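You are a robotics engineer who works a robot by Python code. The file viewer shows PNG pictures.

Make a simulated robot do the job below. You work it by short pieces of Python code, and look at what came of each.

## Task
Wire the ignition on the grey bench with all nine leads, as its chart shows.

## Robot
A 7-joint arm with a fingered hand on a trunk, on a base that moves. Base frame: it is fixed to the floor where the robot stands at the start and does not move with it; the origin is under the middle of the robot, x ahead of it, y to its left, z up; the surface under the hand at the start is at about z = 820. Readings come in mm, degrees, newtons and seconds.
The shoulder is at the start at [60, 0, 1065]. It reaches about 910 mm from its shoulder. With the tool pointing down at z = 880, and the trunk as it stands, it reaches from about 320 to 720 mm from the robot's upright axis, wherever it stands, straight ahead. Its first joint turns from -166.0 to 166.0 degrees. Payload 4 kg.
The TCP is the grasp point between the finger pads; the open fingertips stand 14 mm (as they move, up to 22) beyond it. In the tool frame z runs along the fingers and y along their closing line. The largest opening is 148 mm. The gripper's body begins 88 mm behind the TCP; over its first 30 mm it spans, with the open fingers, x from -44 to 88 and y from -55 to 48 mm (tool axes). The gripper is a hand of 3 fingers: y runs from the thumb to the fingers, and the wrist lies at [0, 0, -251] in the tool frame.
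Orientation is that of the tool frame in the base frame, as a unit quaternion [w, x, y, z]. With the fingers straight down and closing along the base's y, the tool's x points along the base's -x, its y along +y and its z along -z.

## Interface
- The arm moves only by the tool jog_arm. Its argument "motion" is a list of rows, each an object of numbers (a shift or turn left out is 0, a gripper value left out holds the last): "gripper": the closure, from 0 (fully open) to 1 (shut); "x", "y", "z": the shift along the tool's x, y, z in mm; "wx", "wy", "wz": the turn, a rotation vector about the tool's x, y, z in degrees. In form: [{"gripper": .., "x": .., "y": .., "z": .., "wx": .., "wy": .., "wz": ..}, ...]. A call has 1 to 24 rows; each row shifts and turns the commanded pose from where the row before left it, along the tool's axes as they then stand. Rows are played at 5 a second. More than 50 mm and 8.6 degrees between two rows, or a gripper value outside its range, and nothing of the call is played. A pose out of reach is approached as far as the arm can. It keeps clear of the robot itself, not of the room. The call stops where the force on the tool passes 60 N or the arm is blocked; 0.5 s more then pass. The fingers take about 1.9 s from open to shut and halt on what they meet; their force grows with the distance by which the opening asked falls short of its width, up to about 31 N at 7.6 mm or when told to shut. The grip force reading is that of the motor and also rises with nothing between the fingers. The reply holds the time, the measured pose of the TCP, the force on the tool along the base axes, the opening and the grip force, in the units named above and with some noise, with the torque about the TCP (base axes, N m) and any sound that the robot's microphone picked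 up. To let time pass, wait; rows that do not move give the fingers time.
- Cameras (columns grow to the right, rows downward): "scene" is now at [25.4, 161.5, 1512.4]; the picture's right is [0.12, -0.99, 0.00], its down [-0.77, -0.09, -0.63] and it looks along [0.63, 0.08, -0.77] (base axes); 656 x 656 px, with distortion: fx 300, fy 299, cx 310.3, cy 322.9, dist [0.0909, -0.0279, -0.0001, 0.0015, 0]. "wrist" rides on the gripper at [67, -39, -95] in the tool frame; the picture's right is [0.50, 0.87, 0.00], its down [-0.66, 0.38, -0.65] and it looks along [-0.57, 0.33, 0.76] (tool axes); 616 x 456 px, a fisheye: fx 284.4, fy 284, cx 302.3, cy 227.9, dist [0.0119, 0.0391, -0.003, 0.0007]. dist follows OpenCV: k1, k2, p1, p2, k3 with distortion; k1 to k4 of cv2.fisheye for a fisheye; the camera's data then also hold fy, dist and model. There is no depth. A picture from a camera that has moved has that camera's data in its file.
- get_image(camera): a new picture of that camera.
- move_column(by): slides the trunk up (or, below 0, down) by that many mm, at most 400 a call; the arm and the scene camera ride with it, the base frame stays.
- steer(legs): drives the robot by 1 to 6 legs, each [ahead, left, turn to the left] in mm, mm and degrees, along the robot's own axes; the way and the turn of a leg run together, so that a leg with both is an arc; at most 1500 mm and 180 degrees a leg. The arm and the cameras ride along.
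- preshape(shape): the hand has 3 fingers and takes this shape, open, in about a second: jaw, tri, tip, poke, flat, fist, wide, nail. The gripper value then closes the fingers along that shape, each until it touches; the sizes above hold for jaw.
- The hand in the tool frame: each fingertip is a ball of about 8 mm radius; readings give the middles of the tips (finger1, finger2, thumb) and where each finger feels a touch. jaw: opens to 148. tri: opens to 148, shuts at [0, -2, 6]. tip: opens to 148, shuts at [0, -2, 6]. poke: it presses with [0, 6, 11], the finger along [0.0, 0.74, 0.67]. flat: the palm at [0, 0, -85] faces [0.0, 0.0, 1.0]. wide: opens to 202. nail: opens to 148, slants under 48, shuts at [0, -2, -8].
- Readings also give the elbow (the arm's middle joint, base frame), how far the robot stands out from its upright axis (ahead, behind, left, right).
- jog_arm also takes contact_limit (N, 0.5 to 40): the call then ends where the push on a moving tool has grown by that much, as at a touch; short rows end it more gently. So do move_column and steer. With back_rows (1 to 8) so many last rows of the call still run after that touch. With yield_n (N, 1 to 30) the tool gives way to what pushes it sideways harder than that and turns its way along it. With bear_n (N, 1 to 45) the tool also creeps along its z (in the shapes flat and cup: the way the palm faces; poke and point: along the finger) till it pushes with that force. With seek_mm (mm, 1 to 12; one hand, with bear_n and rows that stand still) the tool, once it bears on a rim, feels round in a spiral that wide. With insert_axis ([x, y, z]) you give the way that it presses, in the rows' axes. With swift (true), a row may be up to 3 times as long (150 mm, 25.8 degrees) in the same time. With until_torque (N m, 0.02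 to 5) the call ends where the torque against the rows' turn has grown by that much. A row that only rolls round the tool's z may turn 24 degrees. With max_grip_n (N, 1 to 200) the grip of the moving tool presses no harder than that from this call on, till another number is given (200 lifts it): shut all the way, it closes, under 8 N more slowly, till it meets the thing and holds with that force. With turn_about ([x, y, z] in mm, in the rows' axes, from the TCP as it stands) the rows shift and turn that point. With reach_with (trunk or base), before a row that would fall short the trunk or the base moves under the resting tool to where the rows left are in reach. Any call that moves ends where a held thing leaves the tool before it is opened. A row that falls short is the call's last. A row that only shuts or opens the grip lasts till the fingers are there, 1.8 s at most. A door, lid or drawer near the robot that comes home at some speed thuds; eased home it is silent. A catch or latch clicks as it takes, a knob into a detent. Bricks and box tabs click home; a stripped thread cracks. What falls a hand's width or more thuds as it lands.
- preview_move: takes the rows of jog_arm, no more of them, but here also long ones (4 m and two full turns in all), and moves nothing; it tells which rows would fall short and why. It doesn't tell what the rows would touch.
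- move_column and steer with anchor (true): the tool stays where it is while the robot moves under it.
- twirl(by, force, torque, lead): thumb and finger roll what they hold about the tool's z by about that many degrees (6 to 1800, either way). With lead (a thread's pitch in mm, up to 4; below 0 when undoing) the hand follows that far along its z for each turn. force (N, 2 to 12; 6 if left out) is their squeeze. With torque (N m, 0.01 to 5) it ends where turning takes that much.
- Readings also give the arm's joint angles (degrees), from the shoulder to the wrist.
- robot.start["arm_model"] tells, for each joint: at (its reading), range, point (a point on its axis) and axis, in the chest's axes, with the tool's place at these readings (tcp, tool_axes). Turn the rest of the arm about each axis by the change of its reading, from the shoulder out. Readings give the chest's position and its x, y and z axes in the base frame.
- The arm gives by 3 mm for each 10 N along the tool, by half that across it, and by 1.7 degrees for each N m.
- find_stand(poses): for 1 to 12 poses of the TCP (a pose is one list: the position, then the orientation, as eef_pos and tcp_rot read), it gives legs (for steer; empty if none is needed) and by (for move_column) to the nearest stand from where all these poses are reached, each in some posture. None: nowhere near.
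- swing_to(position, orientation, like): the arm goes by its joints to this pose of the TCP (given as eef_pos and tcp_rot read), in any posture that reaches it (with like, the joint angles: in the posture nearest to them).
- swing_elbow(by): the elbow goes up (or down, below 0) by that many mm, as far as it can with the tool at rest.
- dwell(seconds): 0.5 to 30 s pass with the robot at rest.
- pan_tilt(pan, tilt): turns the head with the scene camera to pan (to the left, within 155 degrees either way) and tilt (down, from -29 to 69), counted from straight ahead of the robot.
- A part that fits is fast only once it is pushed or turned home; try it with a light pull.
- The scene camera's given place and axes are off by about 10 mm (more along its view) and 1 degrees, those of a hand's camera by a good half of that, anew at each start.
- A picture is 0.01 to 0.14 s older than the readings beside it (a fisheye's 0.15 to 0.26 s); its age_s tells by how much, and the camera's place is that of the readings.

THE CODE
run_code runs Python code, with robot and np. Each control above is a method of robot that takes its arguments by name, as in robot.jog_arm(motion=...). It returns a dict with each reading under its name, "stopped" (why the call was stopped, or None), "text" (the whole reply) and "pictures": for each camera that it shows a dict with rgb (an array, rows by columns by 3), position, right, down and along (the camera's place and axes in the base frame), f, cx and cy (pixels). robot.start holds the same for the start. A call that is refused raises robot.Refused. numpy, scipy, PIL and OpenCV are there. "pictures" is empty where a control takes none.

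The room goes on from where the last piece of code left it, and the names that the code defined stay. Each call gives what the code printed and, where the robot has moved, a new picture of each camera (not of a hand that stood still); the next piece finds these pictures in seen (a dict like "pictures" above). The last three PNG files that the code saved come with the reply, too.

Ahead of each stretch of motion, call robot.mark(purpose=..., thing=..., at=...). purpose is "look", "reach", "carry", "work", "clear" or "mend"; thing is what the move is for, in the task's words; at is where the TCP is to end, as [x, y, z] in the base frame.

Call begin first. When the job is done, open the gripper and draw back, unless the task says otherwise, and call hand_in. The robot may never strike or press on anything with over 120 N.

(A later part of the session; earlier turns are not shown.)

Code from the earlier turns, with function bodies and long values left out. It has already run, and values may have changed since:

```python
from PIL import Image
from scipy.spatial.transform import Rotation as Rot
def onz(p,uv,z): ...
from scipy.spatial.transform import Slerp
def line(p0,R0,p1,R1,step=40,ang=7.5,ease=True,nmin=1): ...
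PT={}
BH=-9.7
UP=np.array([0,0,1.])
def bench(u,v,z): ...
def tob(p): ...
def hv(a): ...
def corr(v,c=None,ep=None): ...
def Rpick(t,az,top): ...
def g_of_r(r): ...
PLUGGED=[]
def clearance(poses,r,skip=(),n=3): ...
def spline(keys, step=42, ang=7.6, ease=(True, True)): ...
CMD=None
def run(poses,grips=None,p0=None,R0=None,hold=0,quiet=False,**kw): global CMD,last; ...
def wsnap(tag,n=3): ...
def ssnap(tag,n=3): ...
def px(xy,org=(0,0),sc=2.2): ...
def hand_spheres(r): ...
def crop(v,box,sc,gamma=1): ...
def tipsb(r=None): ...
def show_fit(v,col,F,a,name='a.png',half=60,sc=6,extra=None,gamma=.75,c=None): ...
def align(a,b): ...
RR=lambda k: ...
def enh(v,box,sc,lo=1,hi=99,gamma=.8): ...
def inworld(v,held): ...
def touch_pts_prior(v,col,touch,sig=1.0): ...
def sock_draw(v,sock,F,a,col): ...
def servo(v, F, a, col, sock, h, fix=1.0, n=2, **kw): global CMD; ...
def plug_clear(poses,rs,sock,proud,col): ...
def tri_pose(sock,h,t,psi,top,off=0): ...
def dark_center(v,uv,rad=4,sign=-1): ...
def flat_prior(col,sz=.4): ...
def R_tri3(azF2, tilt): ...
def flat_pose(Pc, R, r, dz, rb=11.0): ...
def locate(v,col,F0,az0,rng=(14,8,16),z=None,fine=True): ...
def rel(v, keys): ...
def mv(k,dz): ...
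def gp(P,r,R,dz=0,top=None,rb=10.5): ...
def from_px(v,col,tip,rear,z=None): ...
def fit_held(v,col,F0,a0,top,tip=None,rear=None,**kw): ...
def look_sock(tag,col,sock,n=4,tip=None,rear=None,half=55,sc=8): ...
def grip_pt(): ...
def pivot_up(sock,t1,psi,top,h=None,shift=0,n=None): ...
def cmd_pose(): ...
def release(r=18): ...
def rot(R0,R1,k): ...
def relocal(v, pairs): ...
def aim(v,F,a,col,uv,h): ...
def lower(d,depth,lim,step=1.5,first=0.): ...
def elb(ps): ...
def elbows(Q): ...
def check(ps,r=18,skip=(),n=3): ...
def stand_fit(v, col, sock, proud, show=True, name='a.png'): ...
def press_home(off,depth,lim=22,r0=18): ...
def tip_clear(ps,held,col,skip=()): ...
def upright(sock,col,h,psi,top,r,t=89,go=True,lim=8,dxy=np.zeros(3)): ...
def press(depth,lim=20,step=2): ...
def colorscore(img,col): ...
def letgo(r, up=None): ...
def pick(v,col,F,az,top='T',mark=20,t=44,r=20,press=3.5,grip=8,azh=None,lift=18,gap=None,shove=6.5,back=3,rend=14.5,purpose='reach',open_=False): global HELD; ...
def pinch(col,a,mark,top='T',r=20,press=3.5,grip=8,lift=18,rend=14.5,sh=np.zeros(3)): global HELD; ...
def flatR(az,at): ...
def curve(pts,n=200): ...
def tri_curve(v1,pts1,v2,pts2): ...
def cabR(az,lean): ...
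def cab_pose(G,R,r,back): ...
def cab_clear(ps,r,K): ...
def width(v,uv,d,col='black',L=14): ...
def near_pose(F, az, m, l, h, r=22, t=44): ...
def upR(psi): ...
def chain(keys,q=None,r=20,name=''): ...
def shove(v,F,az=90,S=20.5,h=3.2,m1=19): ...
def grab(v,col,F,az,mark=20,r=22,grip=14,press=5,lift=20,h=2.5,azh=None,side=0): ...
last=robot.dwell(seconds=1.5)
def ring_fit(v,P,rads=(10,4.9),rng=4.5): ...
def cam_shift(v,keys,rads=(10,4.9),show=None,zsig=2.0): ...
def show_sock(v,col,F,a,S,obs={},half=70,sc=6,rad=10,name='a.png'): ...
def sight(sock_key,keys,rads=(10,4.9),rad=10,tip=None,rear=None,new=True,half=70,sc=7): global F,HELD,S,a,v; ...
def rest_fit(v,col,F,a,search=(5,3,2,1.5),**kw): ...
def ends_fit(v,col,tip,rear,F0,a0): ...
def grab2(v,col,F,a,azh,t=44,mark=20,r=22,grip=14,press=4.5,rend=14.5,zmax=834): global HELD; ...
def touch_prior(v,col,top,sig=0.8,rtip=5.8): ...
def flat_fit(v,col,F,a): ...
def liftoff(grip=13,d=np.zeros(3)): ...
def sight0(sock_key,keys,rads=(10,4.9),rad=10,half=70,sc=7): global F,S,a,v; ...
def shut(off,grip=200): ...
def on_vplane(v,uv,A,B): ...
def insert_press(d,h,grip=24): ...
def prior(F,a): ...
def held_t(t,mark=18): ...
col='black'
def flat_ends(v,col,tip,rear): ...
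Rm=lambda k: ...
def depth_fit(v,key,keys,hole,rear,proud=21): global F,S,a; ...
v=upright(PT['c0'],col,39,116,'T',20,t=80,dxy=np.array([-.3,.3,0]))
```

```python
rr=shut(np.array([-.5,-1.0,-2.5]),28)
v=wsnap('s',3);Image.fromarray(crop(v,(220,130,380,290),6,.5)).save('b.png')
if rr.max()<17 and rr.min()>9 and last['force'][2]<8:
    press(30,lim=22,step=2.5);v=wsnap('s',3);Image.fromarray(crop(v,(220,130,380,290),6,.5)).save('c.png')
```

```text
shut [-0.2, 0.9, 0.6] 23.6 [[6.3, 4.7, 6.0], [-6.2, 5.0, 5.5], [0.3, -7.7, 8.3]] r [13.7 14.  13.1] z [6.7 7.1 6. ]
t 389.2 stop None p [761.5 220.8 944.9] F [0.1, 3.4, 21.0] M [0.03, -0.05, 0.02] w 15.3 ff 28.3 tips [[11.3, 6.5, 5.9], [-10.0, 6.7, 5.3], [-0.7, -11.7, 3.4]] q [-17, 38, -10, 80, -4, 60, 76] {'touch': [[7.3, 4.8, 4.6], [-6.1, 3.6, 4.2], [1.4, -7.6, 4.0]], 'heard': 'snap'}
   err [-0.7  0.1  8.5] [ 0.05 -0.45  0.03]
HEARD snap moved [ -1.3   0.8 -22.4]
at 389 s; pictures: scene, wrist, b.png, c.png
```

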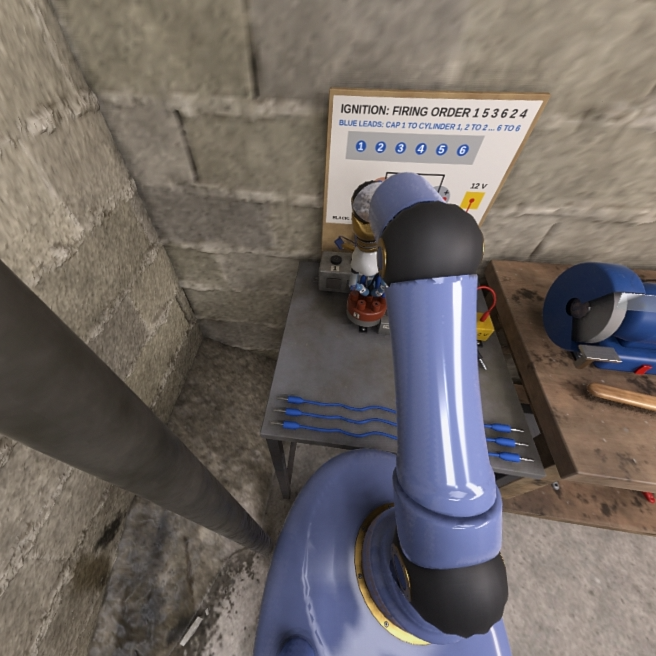

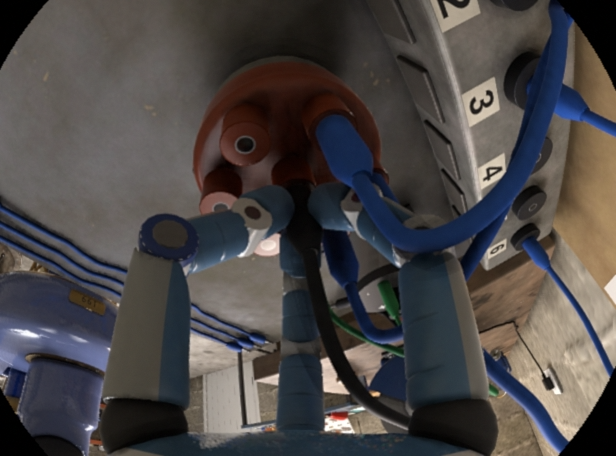

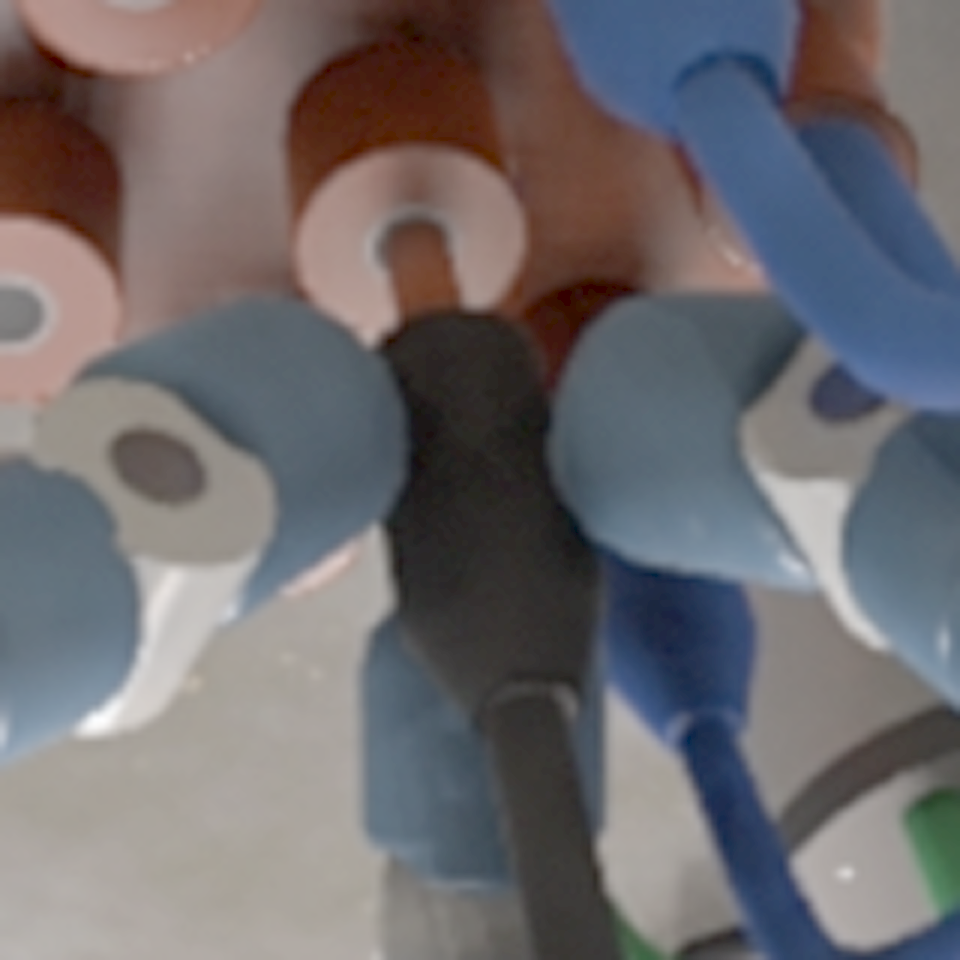

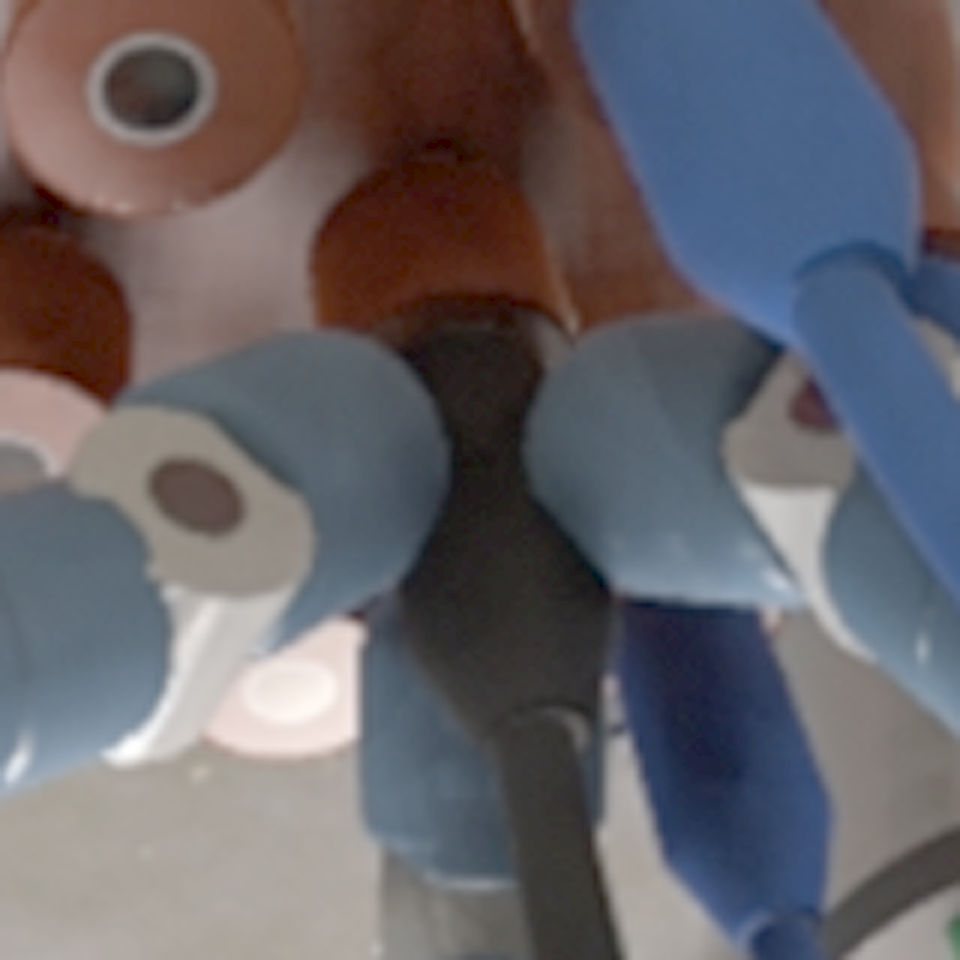

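```python
PLUGGED.append('c0')
s=ssnap('s',5);Image.fromarray(crop(s,(450,290,520,390),9,.7)).save('a.png')
q=corr(s)
for uv,z in (((485,369),821.5),((480,360.5),830),((474,349),842),((474,349),850)): print(tob(onz(q,np.array(uv,float),z)).round(0))
print({k:tob(PT[k]).round(0) for k in PT})
Image.fromarray(crop(v,(300,250,500,450),5,.5)).save('b.png')
```

```text
[ 231. -237.  822.]
[ 249. -226.  830.]
[ 275. -212.  842.]
[ 269. -208.  850.]
{'c0': array([360.,  71., 925.]), 'c1': array([328.,  91., 924.]), 'c2': array([360.,  33., 924.]), 'c3': array([393.,  90., 925.]), 'c4': array([327.,  52., 925.]), 'c5': array([361., 109., 924.]), 'c6': array([393.,  52., 925.]), 'coil': array([ 355., -114.,  930.]), 'minus': array([355., -86., 904.]), 'plus': array([ 356., -143.,  904.]), 'pts': array([325., -11., 870.]), 's12': array([ 313., -235.,  823.]), 'scoil': array([ 305., -115.,  823.]), 'sdist': array([319.,  70., 824.]), 'tR3': array([  79., -274.,  824.]), 'tR4': array([ 110., -274.,  824.]), 'tR5': array([ 139., -274.,  826.]), 'tR6': array([ 170., -273.,  826.]), 'tRg': array([ 232., -216.,  825.]), 'tRk': array([ 201., -274.,  825.]), 'tRr': array([ 274., -224.,  825.]), 'v12': array([ 356., -235.,  869.]), 'z1': array([511., 169., 913.]), 'z2': array([511., 107., 913.]), 'z3': array([511.,  45., 913.]), 'z5': array([512., -79., 913.]), 'z6': array([ 511., -142.,  913.]), 'z4': array([512., -17., 913.]), 'tLr': array([284., 182., 826.]), 'rL6': array([169., 209., 828.]), 'rLk': array([199., 210., 828.]), 'rLr': array([282., 133., 827.]), 'rust1': array([247., 223., 819.]), 'tLg': array([232., 191., 826.]), 'rust2': array([282., 142., 826.]), 'rust3': array([290., 135., 814.]), 'rust4': array([253., 240., 818.]), 'rust5': array([247., 255., 819.])}
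at 389 s; pictures: a.png, b.png
```

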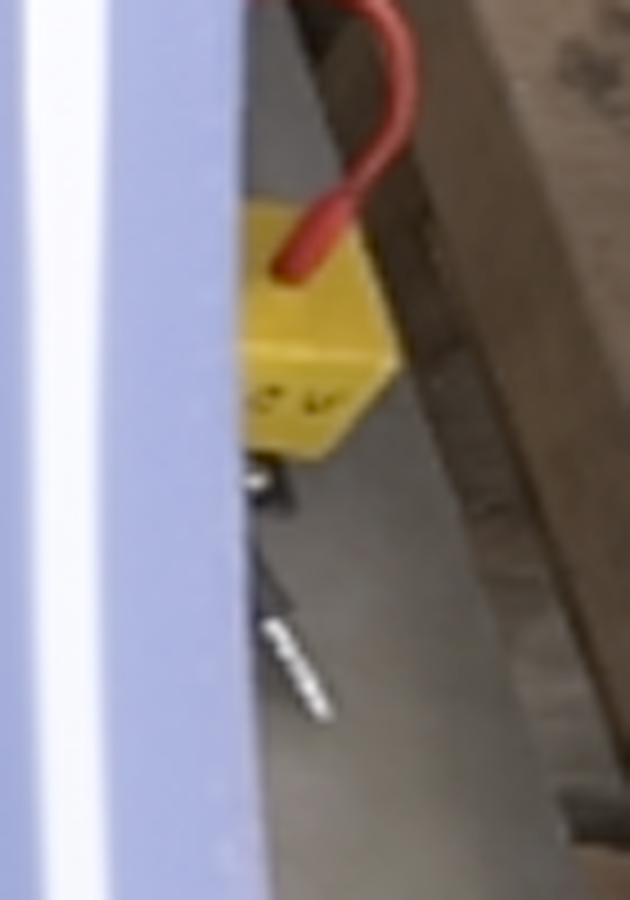

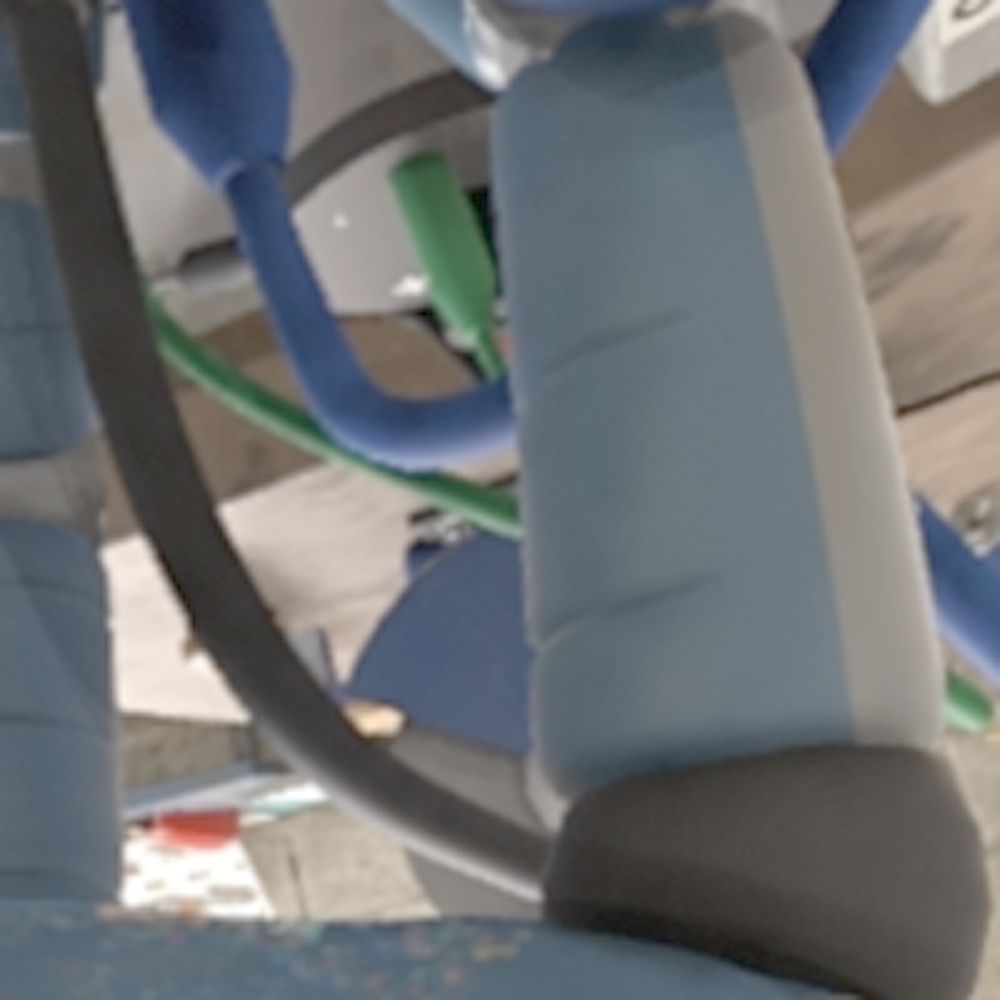

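```python
robot.mark(purpose='clear',thing='black lead, cap end',at=list(bench(320,115,1005)))
p0,R0=letgo(19)
e=hv(BH+125)
keys=[(p0,R0),(p0+[0,0,25]+1*e,R0),(p0+[0,0,46]+12*e,R0),(p0+[0,0,58]+50*e,R0),(bench(255,75,1005),upR(150)),(bench(185,-60,985),upR(190)),(bench(200,-170,960),upR(210))]
ps=spline(keys,step=42,ang=7.6);check(ps,22);print([tob(p).round(0) for p,R in ps])
run(ps[:5],[g_of_r(19)]+[g_of_r(22)]*4,p0,R0,quiet=True);print(last['force'],last['stopped'])
w=wsnap('s',2);Image.fromarray(crop(w,(0,0,616,456),2,.7)).save('b.png')
```

```text
n 16 q end [ 21.  19.  -5. 107.   2.  54. -57.   0.] qmin [-22.   9. -10.  78.  -5.  54. -57.] qmax [ 21.  37.  -1. 115.   2.  66.  77.   0.] pole min 282.0 end 370.0 elbow [ 336.  178. 1370.]
[('plc6', (4.8, 0, 8)), ('plc0', (5.4, 0, 0)), ('plc3', (7.0, 0, 9))]
[array([359.,  71., 964.]), array([347.,  91., 995.]), array([ 325.,  110., 1002.]), array([ 309.,  105., 1003.]), array([ 292.,   98., 1004.]), array([ 276.,   89., 1005.]), array([ 261.,   79., 1005.]), array([ 244.,   66., 1005.]), array([ 226.,   46., 1002.]), array([208.,  21., 999.]), array([194.,  -9., 994.]), array([185., -40., 989.]), array([186., -71., 983.]), array([ 191., -110.,  974.]), array([ 197., -150.,  965.]), array([ 200., -170.,  960.])]
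[0.4, 0.7, 0.6] None
at 392 s; pictures: scene, wrist, b.png
```

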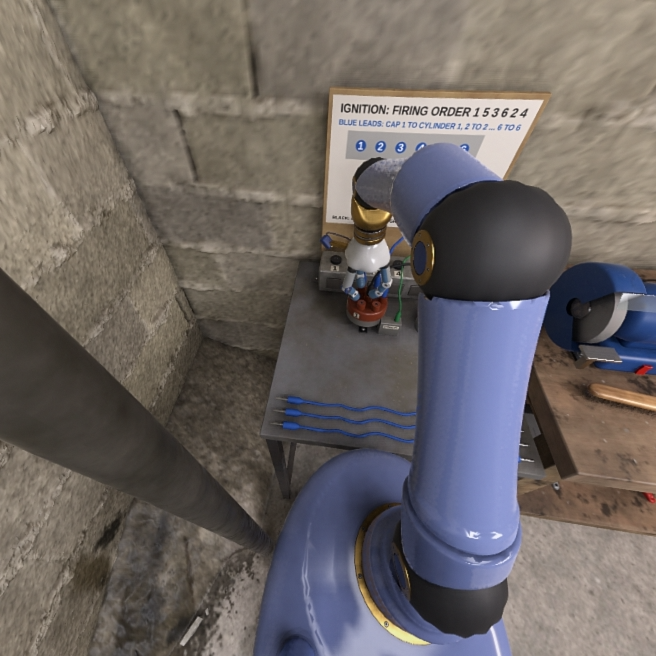

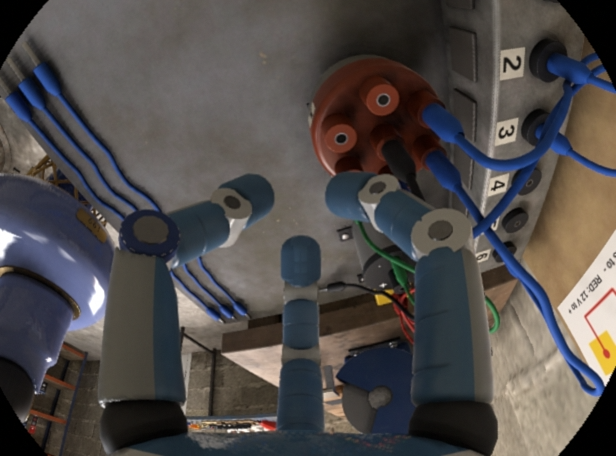

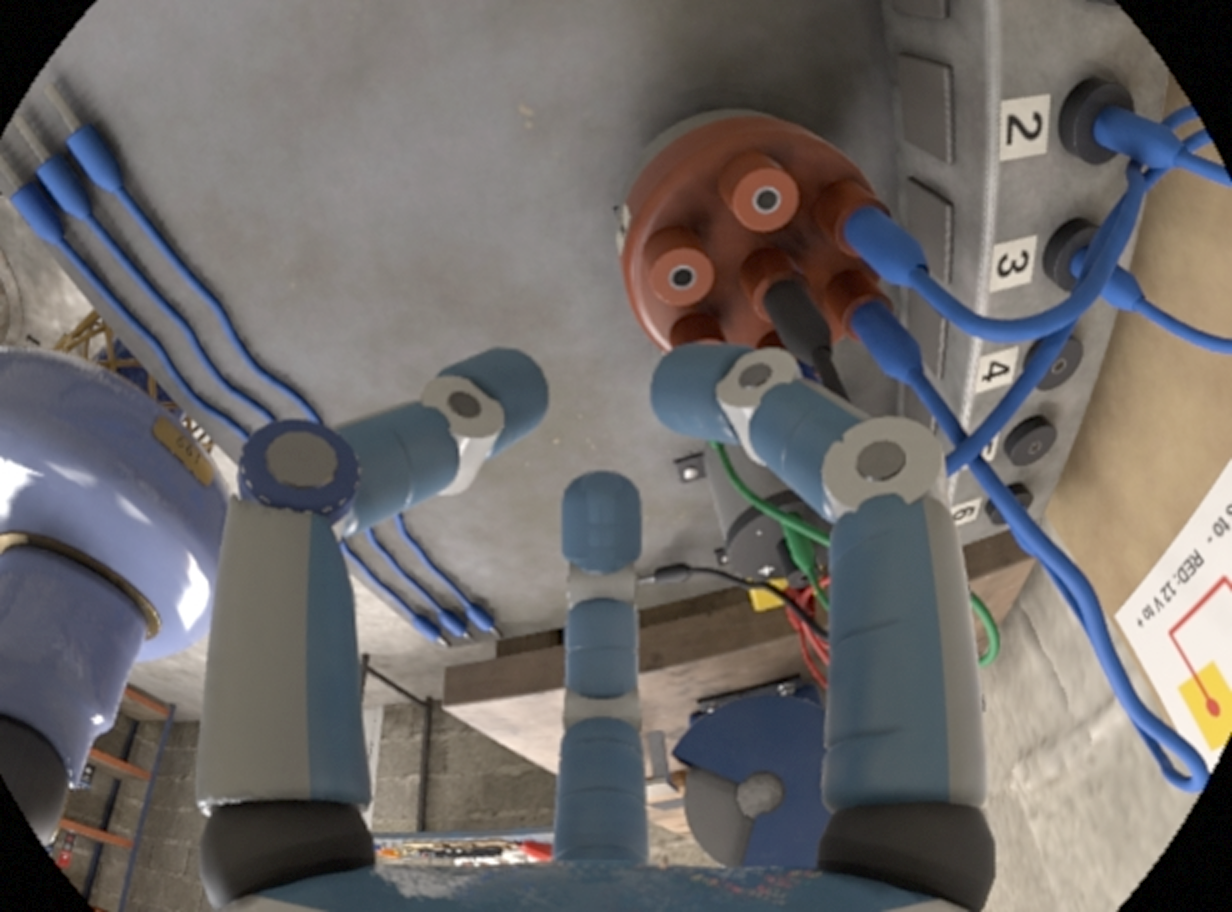

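```python
VC=w
ag=hv(BH-148)*np.cos(np.radians(20))-UP*np.sin(np.radians(20));Fg=bench(249,-226,831)
for t in (15,22,28,34,40):
  for azh in (-148,-135):
    Rg=Rpick(t,BH+azh,'T');pg=gp(Fg-21*ag,22,Rg,0,'T');print(t,azh,clearance([(pg,Rg)],22,('table',),4))
print(hand_spheres(22)[24:].round(0))
```

```text
15 -148 [('v12b', (3.8, 0, 20)), ('plv12', (24.9, 0, 20)), ('coilb', (38.9, 0, 24)), ('plplus', (40.8, 0, 25))]
15 -135 [('v12b', (0.1, 0, 20)), ('plv12', (21.5, 0, 20)), ('coilb', (38.0, 0, 24)), ('plplus', (40.7, 0, 25))]
22 -148 [('v12b', (-1.6, 0, 20)), ('plv12', (19.2, 0, 23)), ('plplus', (23.8, 0, 25)), ('coilb', (25.5, 0, 24))]
22 -135 [('v12b', (-4.7, 0, 20)), ('plv12', (18.8, 0, 20)), ('plplus', (23.7, 0, 25)), ('coilb', (24.0, 0, 24))]
28 -148 [('v12b', (-5.3, 0, 20)), ('plplus', (9.3, 0, 25)), ('plv12', (13.8, 0, 23)), ('coilb', (14.0, 0, 24))]
28 -135 [('v12b', (-8.0, 0, 20)), ('plplus', (9.1, 0, 25)), ('coilb', (11.7, 0, 24)), ('plv12', (17.0, 0, 20))]
34 -148 [('v12b', (-8.6, 0, 20)), ('plplus', (-4.8, 0, 25)), ('coilb', (2.3, 0, 24)), ('plv12', (11.0, 0, 23))]
34 -135 [('v12b', (-10.7, 0, 20)), ('plplus', (-5.2, 0, 25)), ('coilb', (-0.6, 0, 24)), ('twcoil', (11.9, 0, 25))]
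40 -148 [('plplus', (-18.0, 0, 25)), ('v12b', (-11.4, 0, 20)), ('coilb', (-9.3, 0, 24)), ('twcoil', (4.9, 0, 25))]
40 -135 [('plplus', (-18.5, 0, 25)), ('coilb', (-13.1, 0, 24)), ('v12b', (-13.0, 0, 20)), ('twcoil', (-2.4, 0, 25))]
[[   0.    0. -118.   48.]
 [   0.    0. -135.   48.]
 [   0.    0. -170.   40.]
 [   0.    0. -200.   40.]
 [   0.    0. -230.   50.]
 [   0.    0. -251.   50.]
 [  72.  -41. -100.   19.]
 [  55.  -32. -118.   12.]]
at 392 s; pictures: none, as the robot has not moved
```

```python
Rg=Rpick(18,BH-148,'T');pg=gp(Fg-18*ag,22,Rg,42,'T')
p0,R0=CMD
keys=[(p0,R0),(bench(240,55,1005),upR(155)),(bench(195,-70,985),upR(188)),(bench(225,-185,935),Slerp([0,1],Rot.from_matrix([upR(195),Rg]))([.75]).as_matrix()[0]),(pg,Rg)]
ps=spline(keys,step=42,ang=7.6);check(ps,22)
robot.mark(purpose='reach',thing='black lead, other plug',at=list(pg))
run(ps,hold=2)
v=wsnap('h',4);show_fit(v,col,Fg,ag,half=80,sc=5,gamma=.6)
Image.fromarray(crop(v,(0,0,616,456),2,.7)).save('b.png')
```

```text
n 14 q end [ 17.  45.  -6.  82. -11.  65. -48.   0.] qmin [-16.  10.  -6.  82. -11.  56. -48.] qmax [ 17.  45.  -1. 113.   1.  65.  56.   0.] pole min 291.0 end 440.0 elbow [ 445.  134. 1279.]
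[('plv12', (26.7, 13, 20)), ('v12b', (33.8, 13, 19)), ('table', (44.5, 13, 8))]
t 395.1 stop None p [610.5 -50.3 882.9] F [0.2, 0.4, 0.3] M [0.0, -0.03, 0.02] w 27.7 ff 0.1 tips [[18.8, 11.1, 6.2], [-18.1, 11.1, 6.2], [-0.4, -21.7, 6.3]] q [17, 45, -6, 81, -11, 66, -48] {'mean force': [0.4, -0.02, 0.0]}
   err [-0.1  0.7  2.8] [ 0.21  0.61 -0.15]
box (np.int64(237), np.int64(101), np.int64(397), np.int64(261)) sc 5
at 395 s; pictures: scene, wrist, a.png, b.png
```

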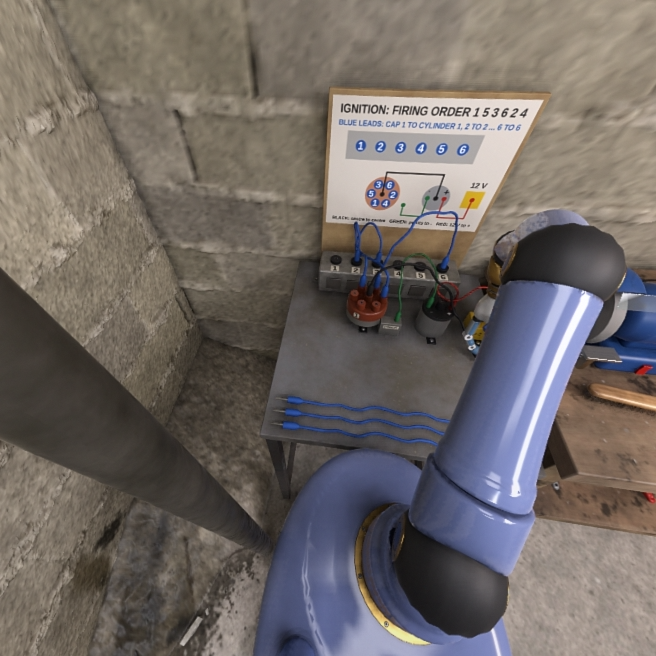

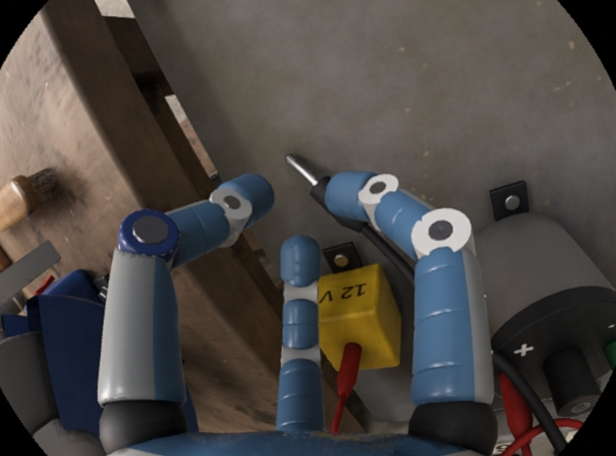

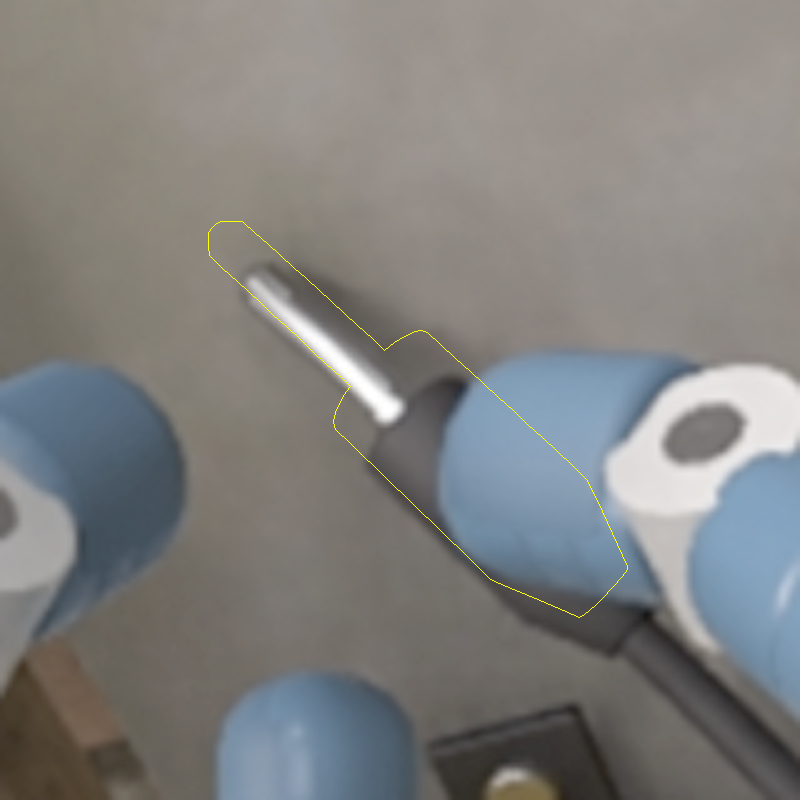

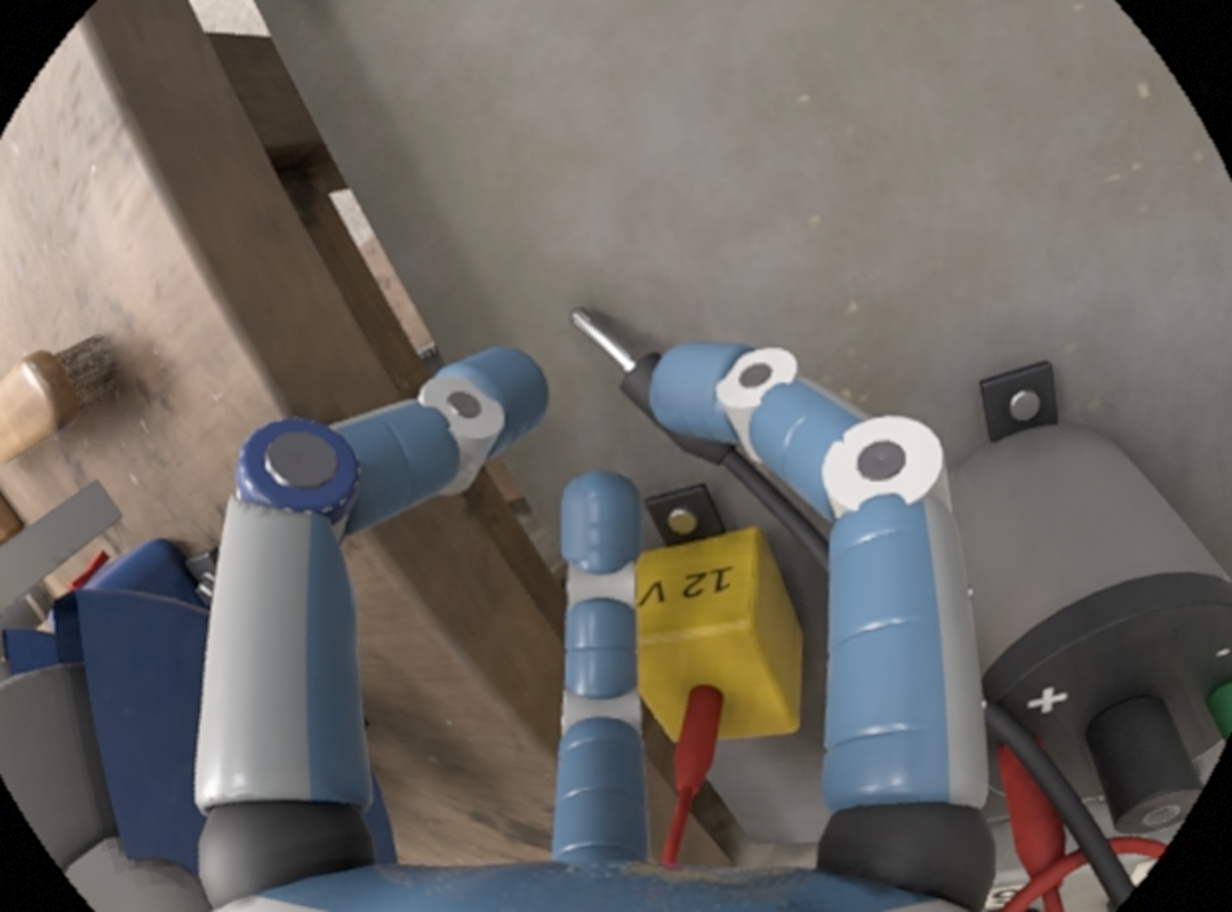

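```python
org=(237,101)
F,a,az=ends_fit(v,col,px((254,277),org,5),px((632,630),org,5),Fg,ag);show_fit(v,col,F,a,half=70,sc=6,gamma=.6)
s=ssnap('s',6);Image.fromarray(crop(s,(340,230,500,370),7,.7)).save('b.png')
q=corr(v)
for uv,z in (((638,552),818.5),((757,530),818.5),((760,622),869),((642,642),869),((799,730),869),((682,520),823),((1023,405),823)): print(uv,tob(onz(q,px(uv,(0,0),2),z)).round(0))
```

```text
(70, 0.8) F [ 255.1 -224.1  832.4] az -145.0 pitch 25.4 mid z 840.6
box (np.int64(254), np.int64(119), np.int64(394), np.int64(259)) sc 6
(638, 552) [ 327. -262.  818.]
(757, 530) [ 330. -214.  818.]
(760, 622) [ 327. -209.  869.]
(642, 642) [ 327. -248.  869.]
(799, 730) [ 384. -211.  869.]
(682, 520) [ 315. -237.  823.]
(1023, 405) [ 307. -115.  823.]
at 395 s; pictures: a.png, b.png
```

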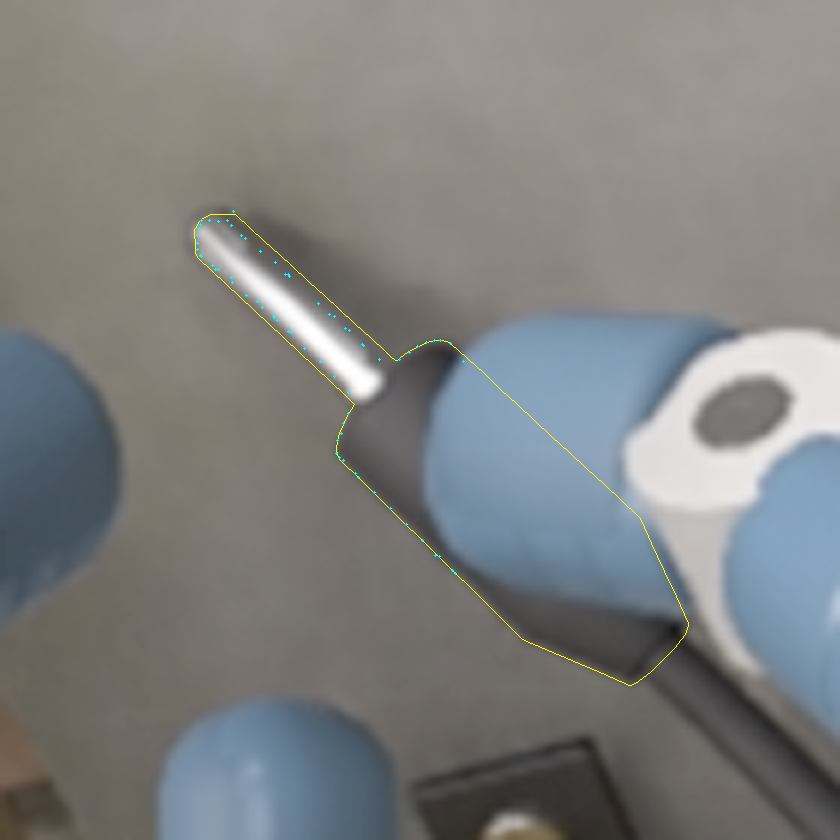

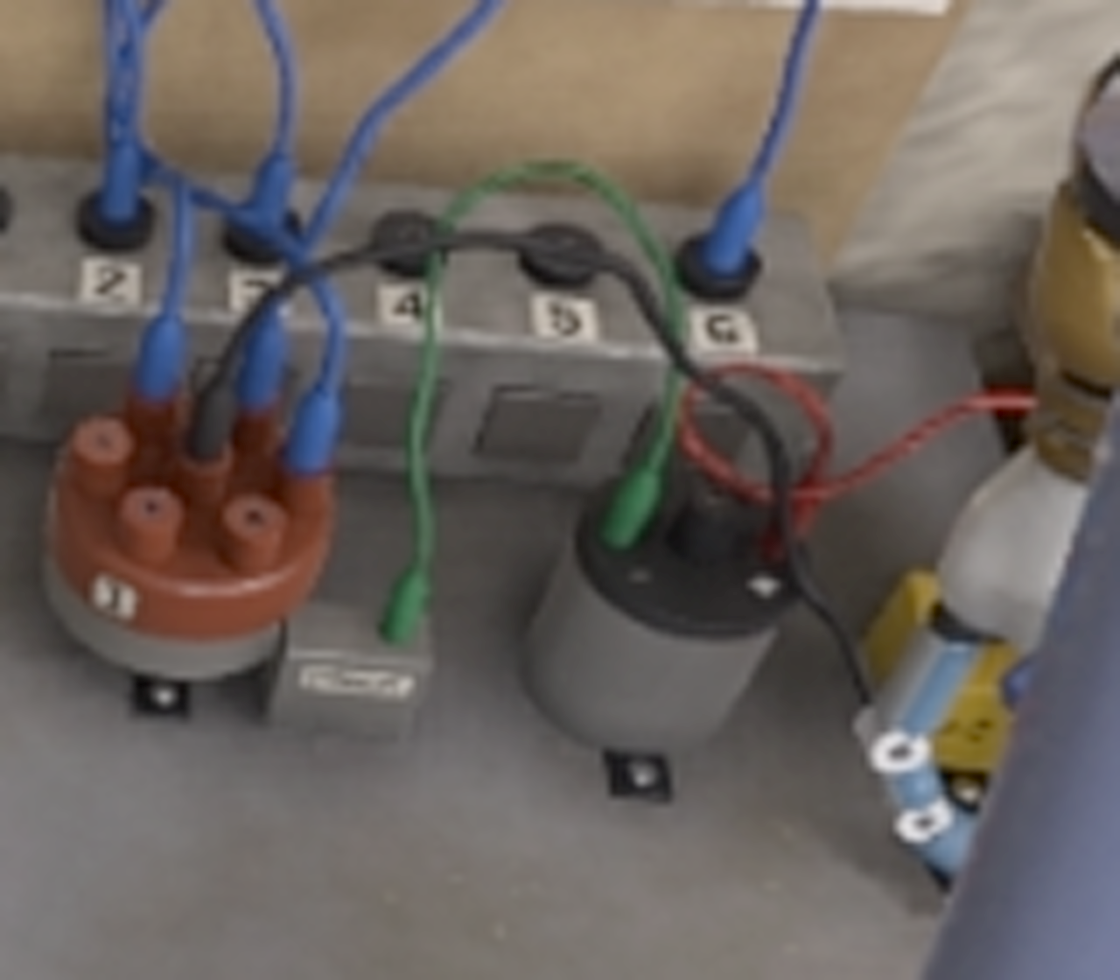

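```python
def held_deep(t,mark=19,inn=3.3):
    c,s_=np.cos(np.radians(t)),np.sin(np.radians(t));at=np.array([0,-c,s_]);return (np.array([0,6.5-inn*s_,3-inn*c])+mark*at,at)
def grip_pose(F,a,t,mark=19,inn=3.3,roll=0):
    H=held_deep(t,mark,inn);az=np.degrees(np.arctan2(a[1],a[0]));pitch=np.degrees(-np.arcsin(a[2]))
    R=Rpick(t-pitch,az,'T');R=Rot.from_rotvec(np.radians(roll)*a).as_matrix()@R
    return F-R@H[0],R,H
for t in (42,47,52,57):
  for roll in (-15,0,15,25):
    p,R,H=grip_pose(F,a,t,roll=roll);print(t,roll,np.round(R@H[1]-a,2),clearance([(p,R)],20,(),4))
```

```text
42 -15 [0. 0. 0.] [('v12b', (-12.7, 0, 20)), ('table', (3.4, 0, 16)), ('plv12', (5.6, 0, 23)), ('plplus', (34.3, 0, 24))]
42 0 [ 0.  0. -0.] [('v12b', (-1.5, 0, 20)), ('table', (7.2, 0, 8)), ('plv12', (15.8, 0, 20)), ('plplus', (30.3, 0, 24))]
42 15 [ 0.  0. -0.] [('table', (3.4, 0, 8)), ('v12b', (10.7, 0, 20)), ('plv12', (23.7, 0, 20)), ('coilb', (25.5, 0, 24))]
42 25 [ 0.  0. -0.] [('table', (1.3, 0, 8)), ('v12b', (18.3, 0, 20)), ('coilb', (20.3, 0, 24)), ('plv12', (29.6, 0, 20))]
47 -15 [0. 0. 0.] [('v12b', (-14.9, 0, 20)), ('plv12', (2.7, 0, 23)), ('table', (3.2, 0, 16)), ('plplus', (23.4, 0, 25))]
47 0 [ 0.  0. -0.] [('v12b', (-5.4, 0, 20)), ('table', (7.0, 0, 8)), ('plv12', (13.3, 0, 20)), ('plplus', (18.8, 0, 25))]
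47 15 [ 0.  0. -0.] [('table', (3.2, 0, 8)), ('v12b', (6.5, 0, 20)), ('coilb', (16.5, 0, 24)), ('plplus', (17.4, 0, 25))]
47 25 [ 0.  0. -0.] [('table', (1.1, 0, 8)), ('coilb', (11.3, 0, 24)), ('v12b', (14.0, 0, 20)), ('plplus', (18.6, 0, 25))]
52 -15 [ 0.  0. -0.] [('v12b', (-16.8, 0, 20)), ('plv12', (2.6, 0, 23)), ('table', (3.0, 0, 16)), ('plplus', (11.9, 0, 25))]
52 0 [ 0.  0. -0.] [('v12b', (-9.4, 0, 20)), ('table', (6.8, 0, 8)), ('plplus', (6.9, 0, 25)), ('plv12', (11.2, 0, 20))]
52 15 [ 0.  0. -0.] [('v12b', (2.2, 0, 20)), ('table', (3.0, 0, 8)), ('plplus', (5.4, 0, 25)), ('coilb', (7.5, 0, 24))]
52 25 [ 0.  0. -0.] [('table', (0.9, 0, 8)), ('coilb', (2.4, 0, 24)), ('plplus', (6.7, 0, 25)), ('v12b', (9.7, 0, 20))]
57 -15 [0. 0. 0.] [('v12b', (-18.4, 0, 20)), ('plplus', (0.4, 0, 25)), ('table', (2.9, 0, 16)), ('plv12', (5.0, 0, 23))]
57 0 [0. 0. 0.] [('v12b', (-13.1, 0, 20)), ('plplus', (-5.0, 0, 25)), ('coilb', (4.4, 0, 24)), ('table', (6.7, 0, 8))]
57 15 [0. 0. 0.] [('plplus', (-6.6, 0, 25)), ('v12b', (-2.1, 0, 20)), ('coilb', (-1.4, 0, 24)), ('table', (2.9, 0, 8))]
57 25 [ 0.  0. -0.] [('coilb', (-6.3, 0, 24)), ('plplus', (-5.2, 0, 25)), ('table', (0.8, 0, 8)), ('twcoil', (3.5, 0, 25))]
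at 395 s; pictures: none, as the robot has not moved
```

```python
pg,Rg,H=grip_pose(F,a,48,roll=14);nn=Rg@np.array([0,np.sin(np.radians(48)),np.cos(np.radians(48))])
p0,R0=CMD;ps=spline([(p0,R0),(pg-13*nn,Rg)],step=12,ang=6);check(ps,22)
robot.mark(purpose='reach',thing='black lead, other plug',at=list(pg))
run(ps,hold=2,contact_limit=6)
v=wsnap('h',4);F2,a2,az=rest_fit(v,col,F,a,search=(3,2,1.5));show_fit(v,col,F2,a2,half=70,sc=6,gamma=.6);print(F2-F)
```

```text
n 4 q end [  7.  46. -12.  88. -19.  55. -31.   0.] qmin [  7.  45. -12.  83. -19.  55. -45.] qmax [ 15.  46.  -7.  88. -13.  63. -31.   0.] pole min 414.0 end 414.0 elbow [ 464.  171. 1274.]
[('table', (14.1, 3, 8)), ('v12b', (17.6, 3, 20)), ('plv12', (24.8, 1, 20))]
t 397.0 stop None p [614.1 -46.7 855.9] F [-1.0, -0.4, 0.3] M [-0.01, 0.01, -0.01] w 27.7 ff 0.0 tips [[18.8, 11.1, 6.2], [-18.1, 11.1, 6.2], [-0.4, -21.7, 6.3]] q [7, 46, -12, 88, -19, 56, -31] {'mean force': [-0.09, -0.08, 0.08]}
   err [-1.  -0.5  1.8] [ 0.11  0.43 -0.  ]
(70, 0.57) F [ 255.  -222.2  833.6] az -141.7 pitch 26.8 mid z 842.1
box (np.int64(243), np.int64(132), np.int64(383), np.int64(272)) sc 6
[0.18 1.93 1.15]
at 397 s; pictures: scene, wrist, a.png
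```

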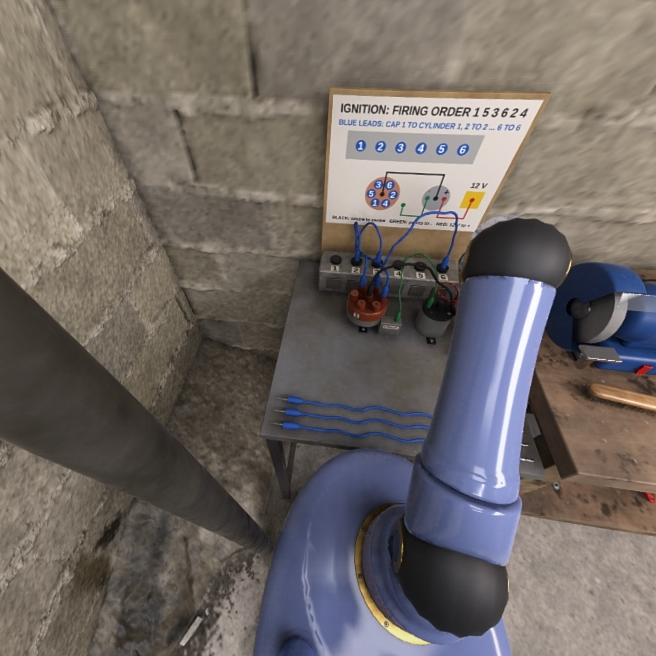

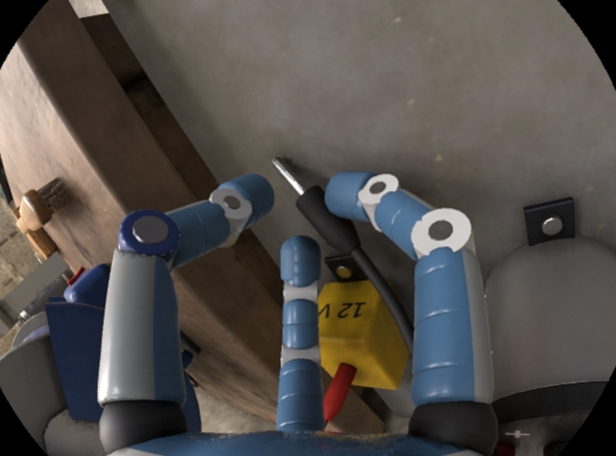

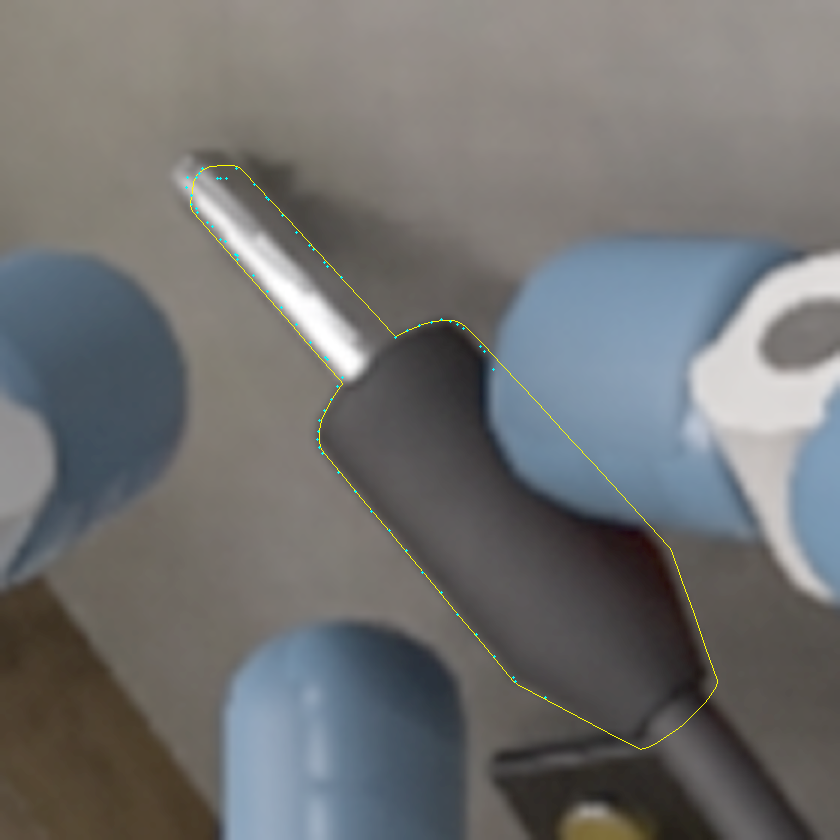

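```python
org=(243,132)
F2,a2,az=ends_fit(v,col,px((195,168),org,6),px((676,712),org,6),F,a);show_fit(v,col,F2,a2,half=70,sc=6,gamma=.6);print(F2-F)
pg,Rg,H=grip_pose(F2,a2,48,roll=14);print(clearance([(pg,Rg)],22,(),4),tob(pg)-tob(v['tcp']))
```

```text
(81, 0.59) F [ 254.8 -222.6  833.1] az -144.4 pitch 24.9 mid z 841.1
box (np.int64(243), np.int64(131), np.int64(383), np.int64(271)) sc 6
[-0.04  1.57  0.68]
[('table', (3.1, 0, 8)), ('v12b', (4.8, 0, 20)), ('coilb', (14.0, 0, 24)), ('plplus', (14.1, 0, 25))] [  6.82   2.94 -12.62]
at 397 s; pictures: a.png
```

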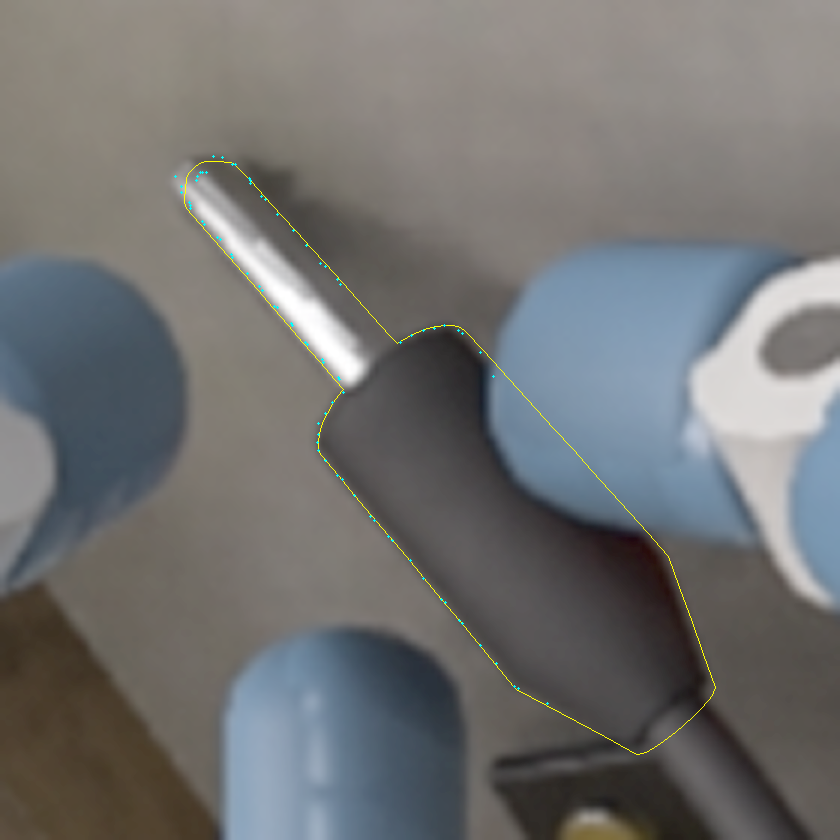

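```python
F,a=F2,a2
p0,R0=v['tcp'],v['R'];pg=pg-[0,0,.7]
run(line(p0,R0,pg,Rg,step=4,ang=4,ease=False),None,p0,R0,contact_limit=4);print(tipsb())
p0,R0=cmd_pose()
run([(p0,R0),(p0,R0)],[g_of_r(18),g_of_r(15)],p0,R0,hold=2,max_grip_n=15)
HELD=H;w=wsnap('held',3);show_fit(w,col,*inworld(w,HELD),half=80,sc=5,gamma=.6,c=np.array([290,201]));print(tipsb())
```

```text
t 398.2 stop None p [622.3 -45.9 841.9] F [0.6, 0.1, 2.2] M [-0.02, 0.01, 0.01] w 27.9 ff 0.1 tips [[19.1, 9.7, 5.6], [-18.1, 11.1, 6.2], [-0.4, -21.7, 6.3]] q [6, 48, -12, 87, -19, 56, -30] {'touch': [[15.5, 12.4, 15.7], None, [0.5, -15.3, 7.0]]}
   err [ 1.  -1.  -0.7] [ 0.01  0.08 -0.24]
[array([ 264.5, -196.8,  829.1]), array([ 283.3, -228.1,  836.2]), array([ 247.1, -225.5,  844.5])]
t 399.6 stop None p [621.8 -46.3 841.8] F [-0.9, -0.3, 1.0] M [0.0, 0.03, 0.03] w 24.3 ff 15.1 tips [[12.6, 7.0, 3.2], [-11.2, 7.3, 2.8], [-0.6, -15.9, 3.6]] q [6, 48, -12, 87, -19, 56, -30] {'mean force': [-0.24, -0.1, 1.21], 'touch': [[8.0, 4.6, 1.3], [-6.0, 6.3, 2.1], [1.5, -11.1, 4.1]]}
   err [ 0.1 -2.1  0.1] [-0.    0.09  0.01]
box (np.int64(210), np.int64(121), np.int64(370), np.int64(281)) sc 5
[array([ 265.5, -202.9,  833.5]), array([ 277.3, -222.8,  839. ]), array([ 252.4, -223. ,  844.6])]
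at 400 s; pictures: scene, wrist, a.png
```

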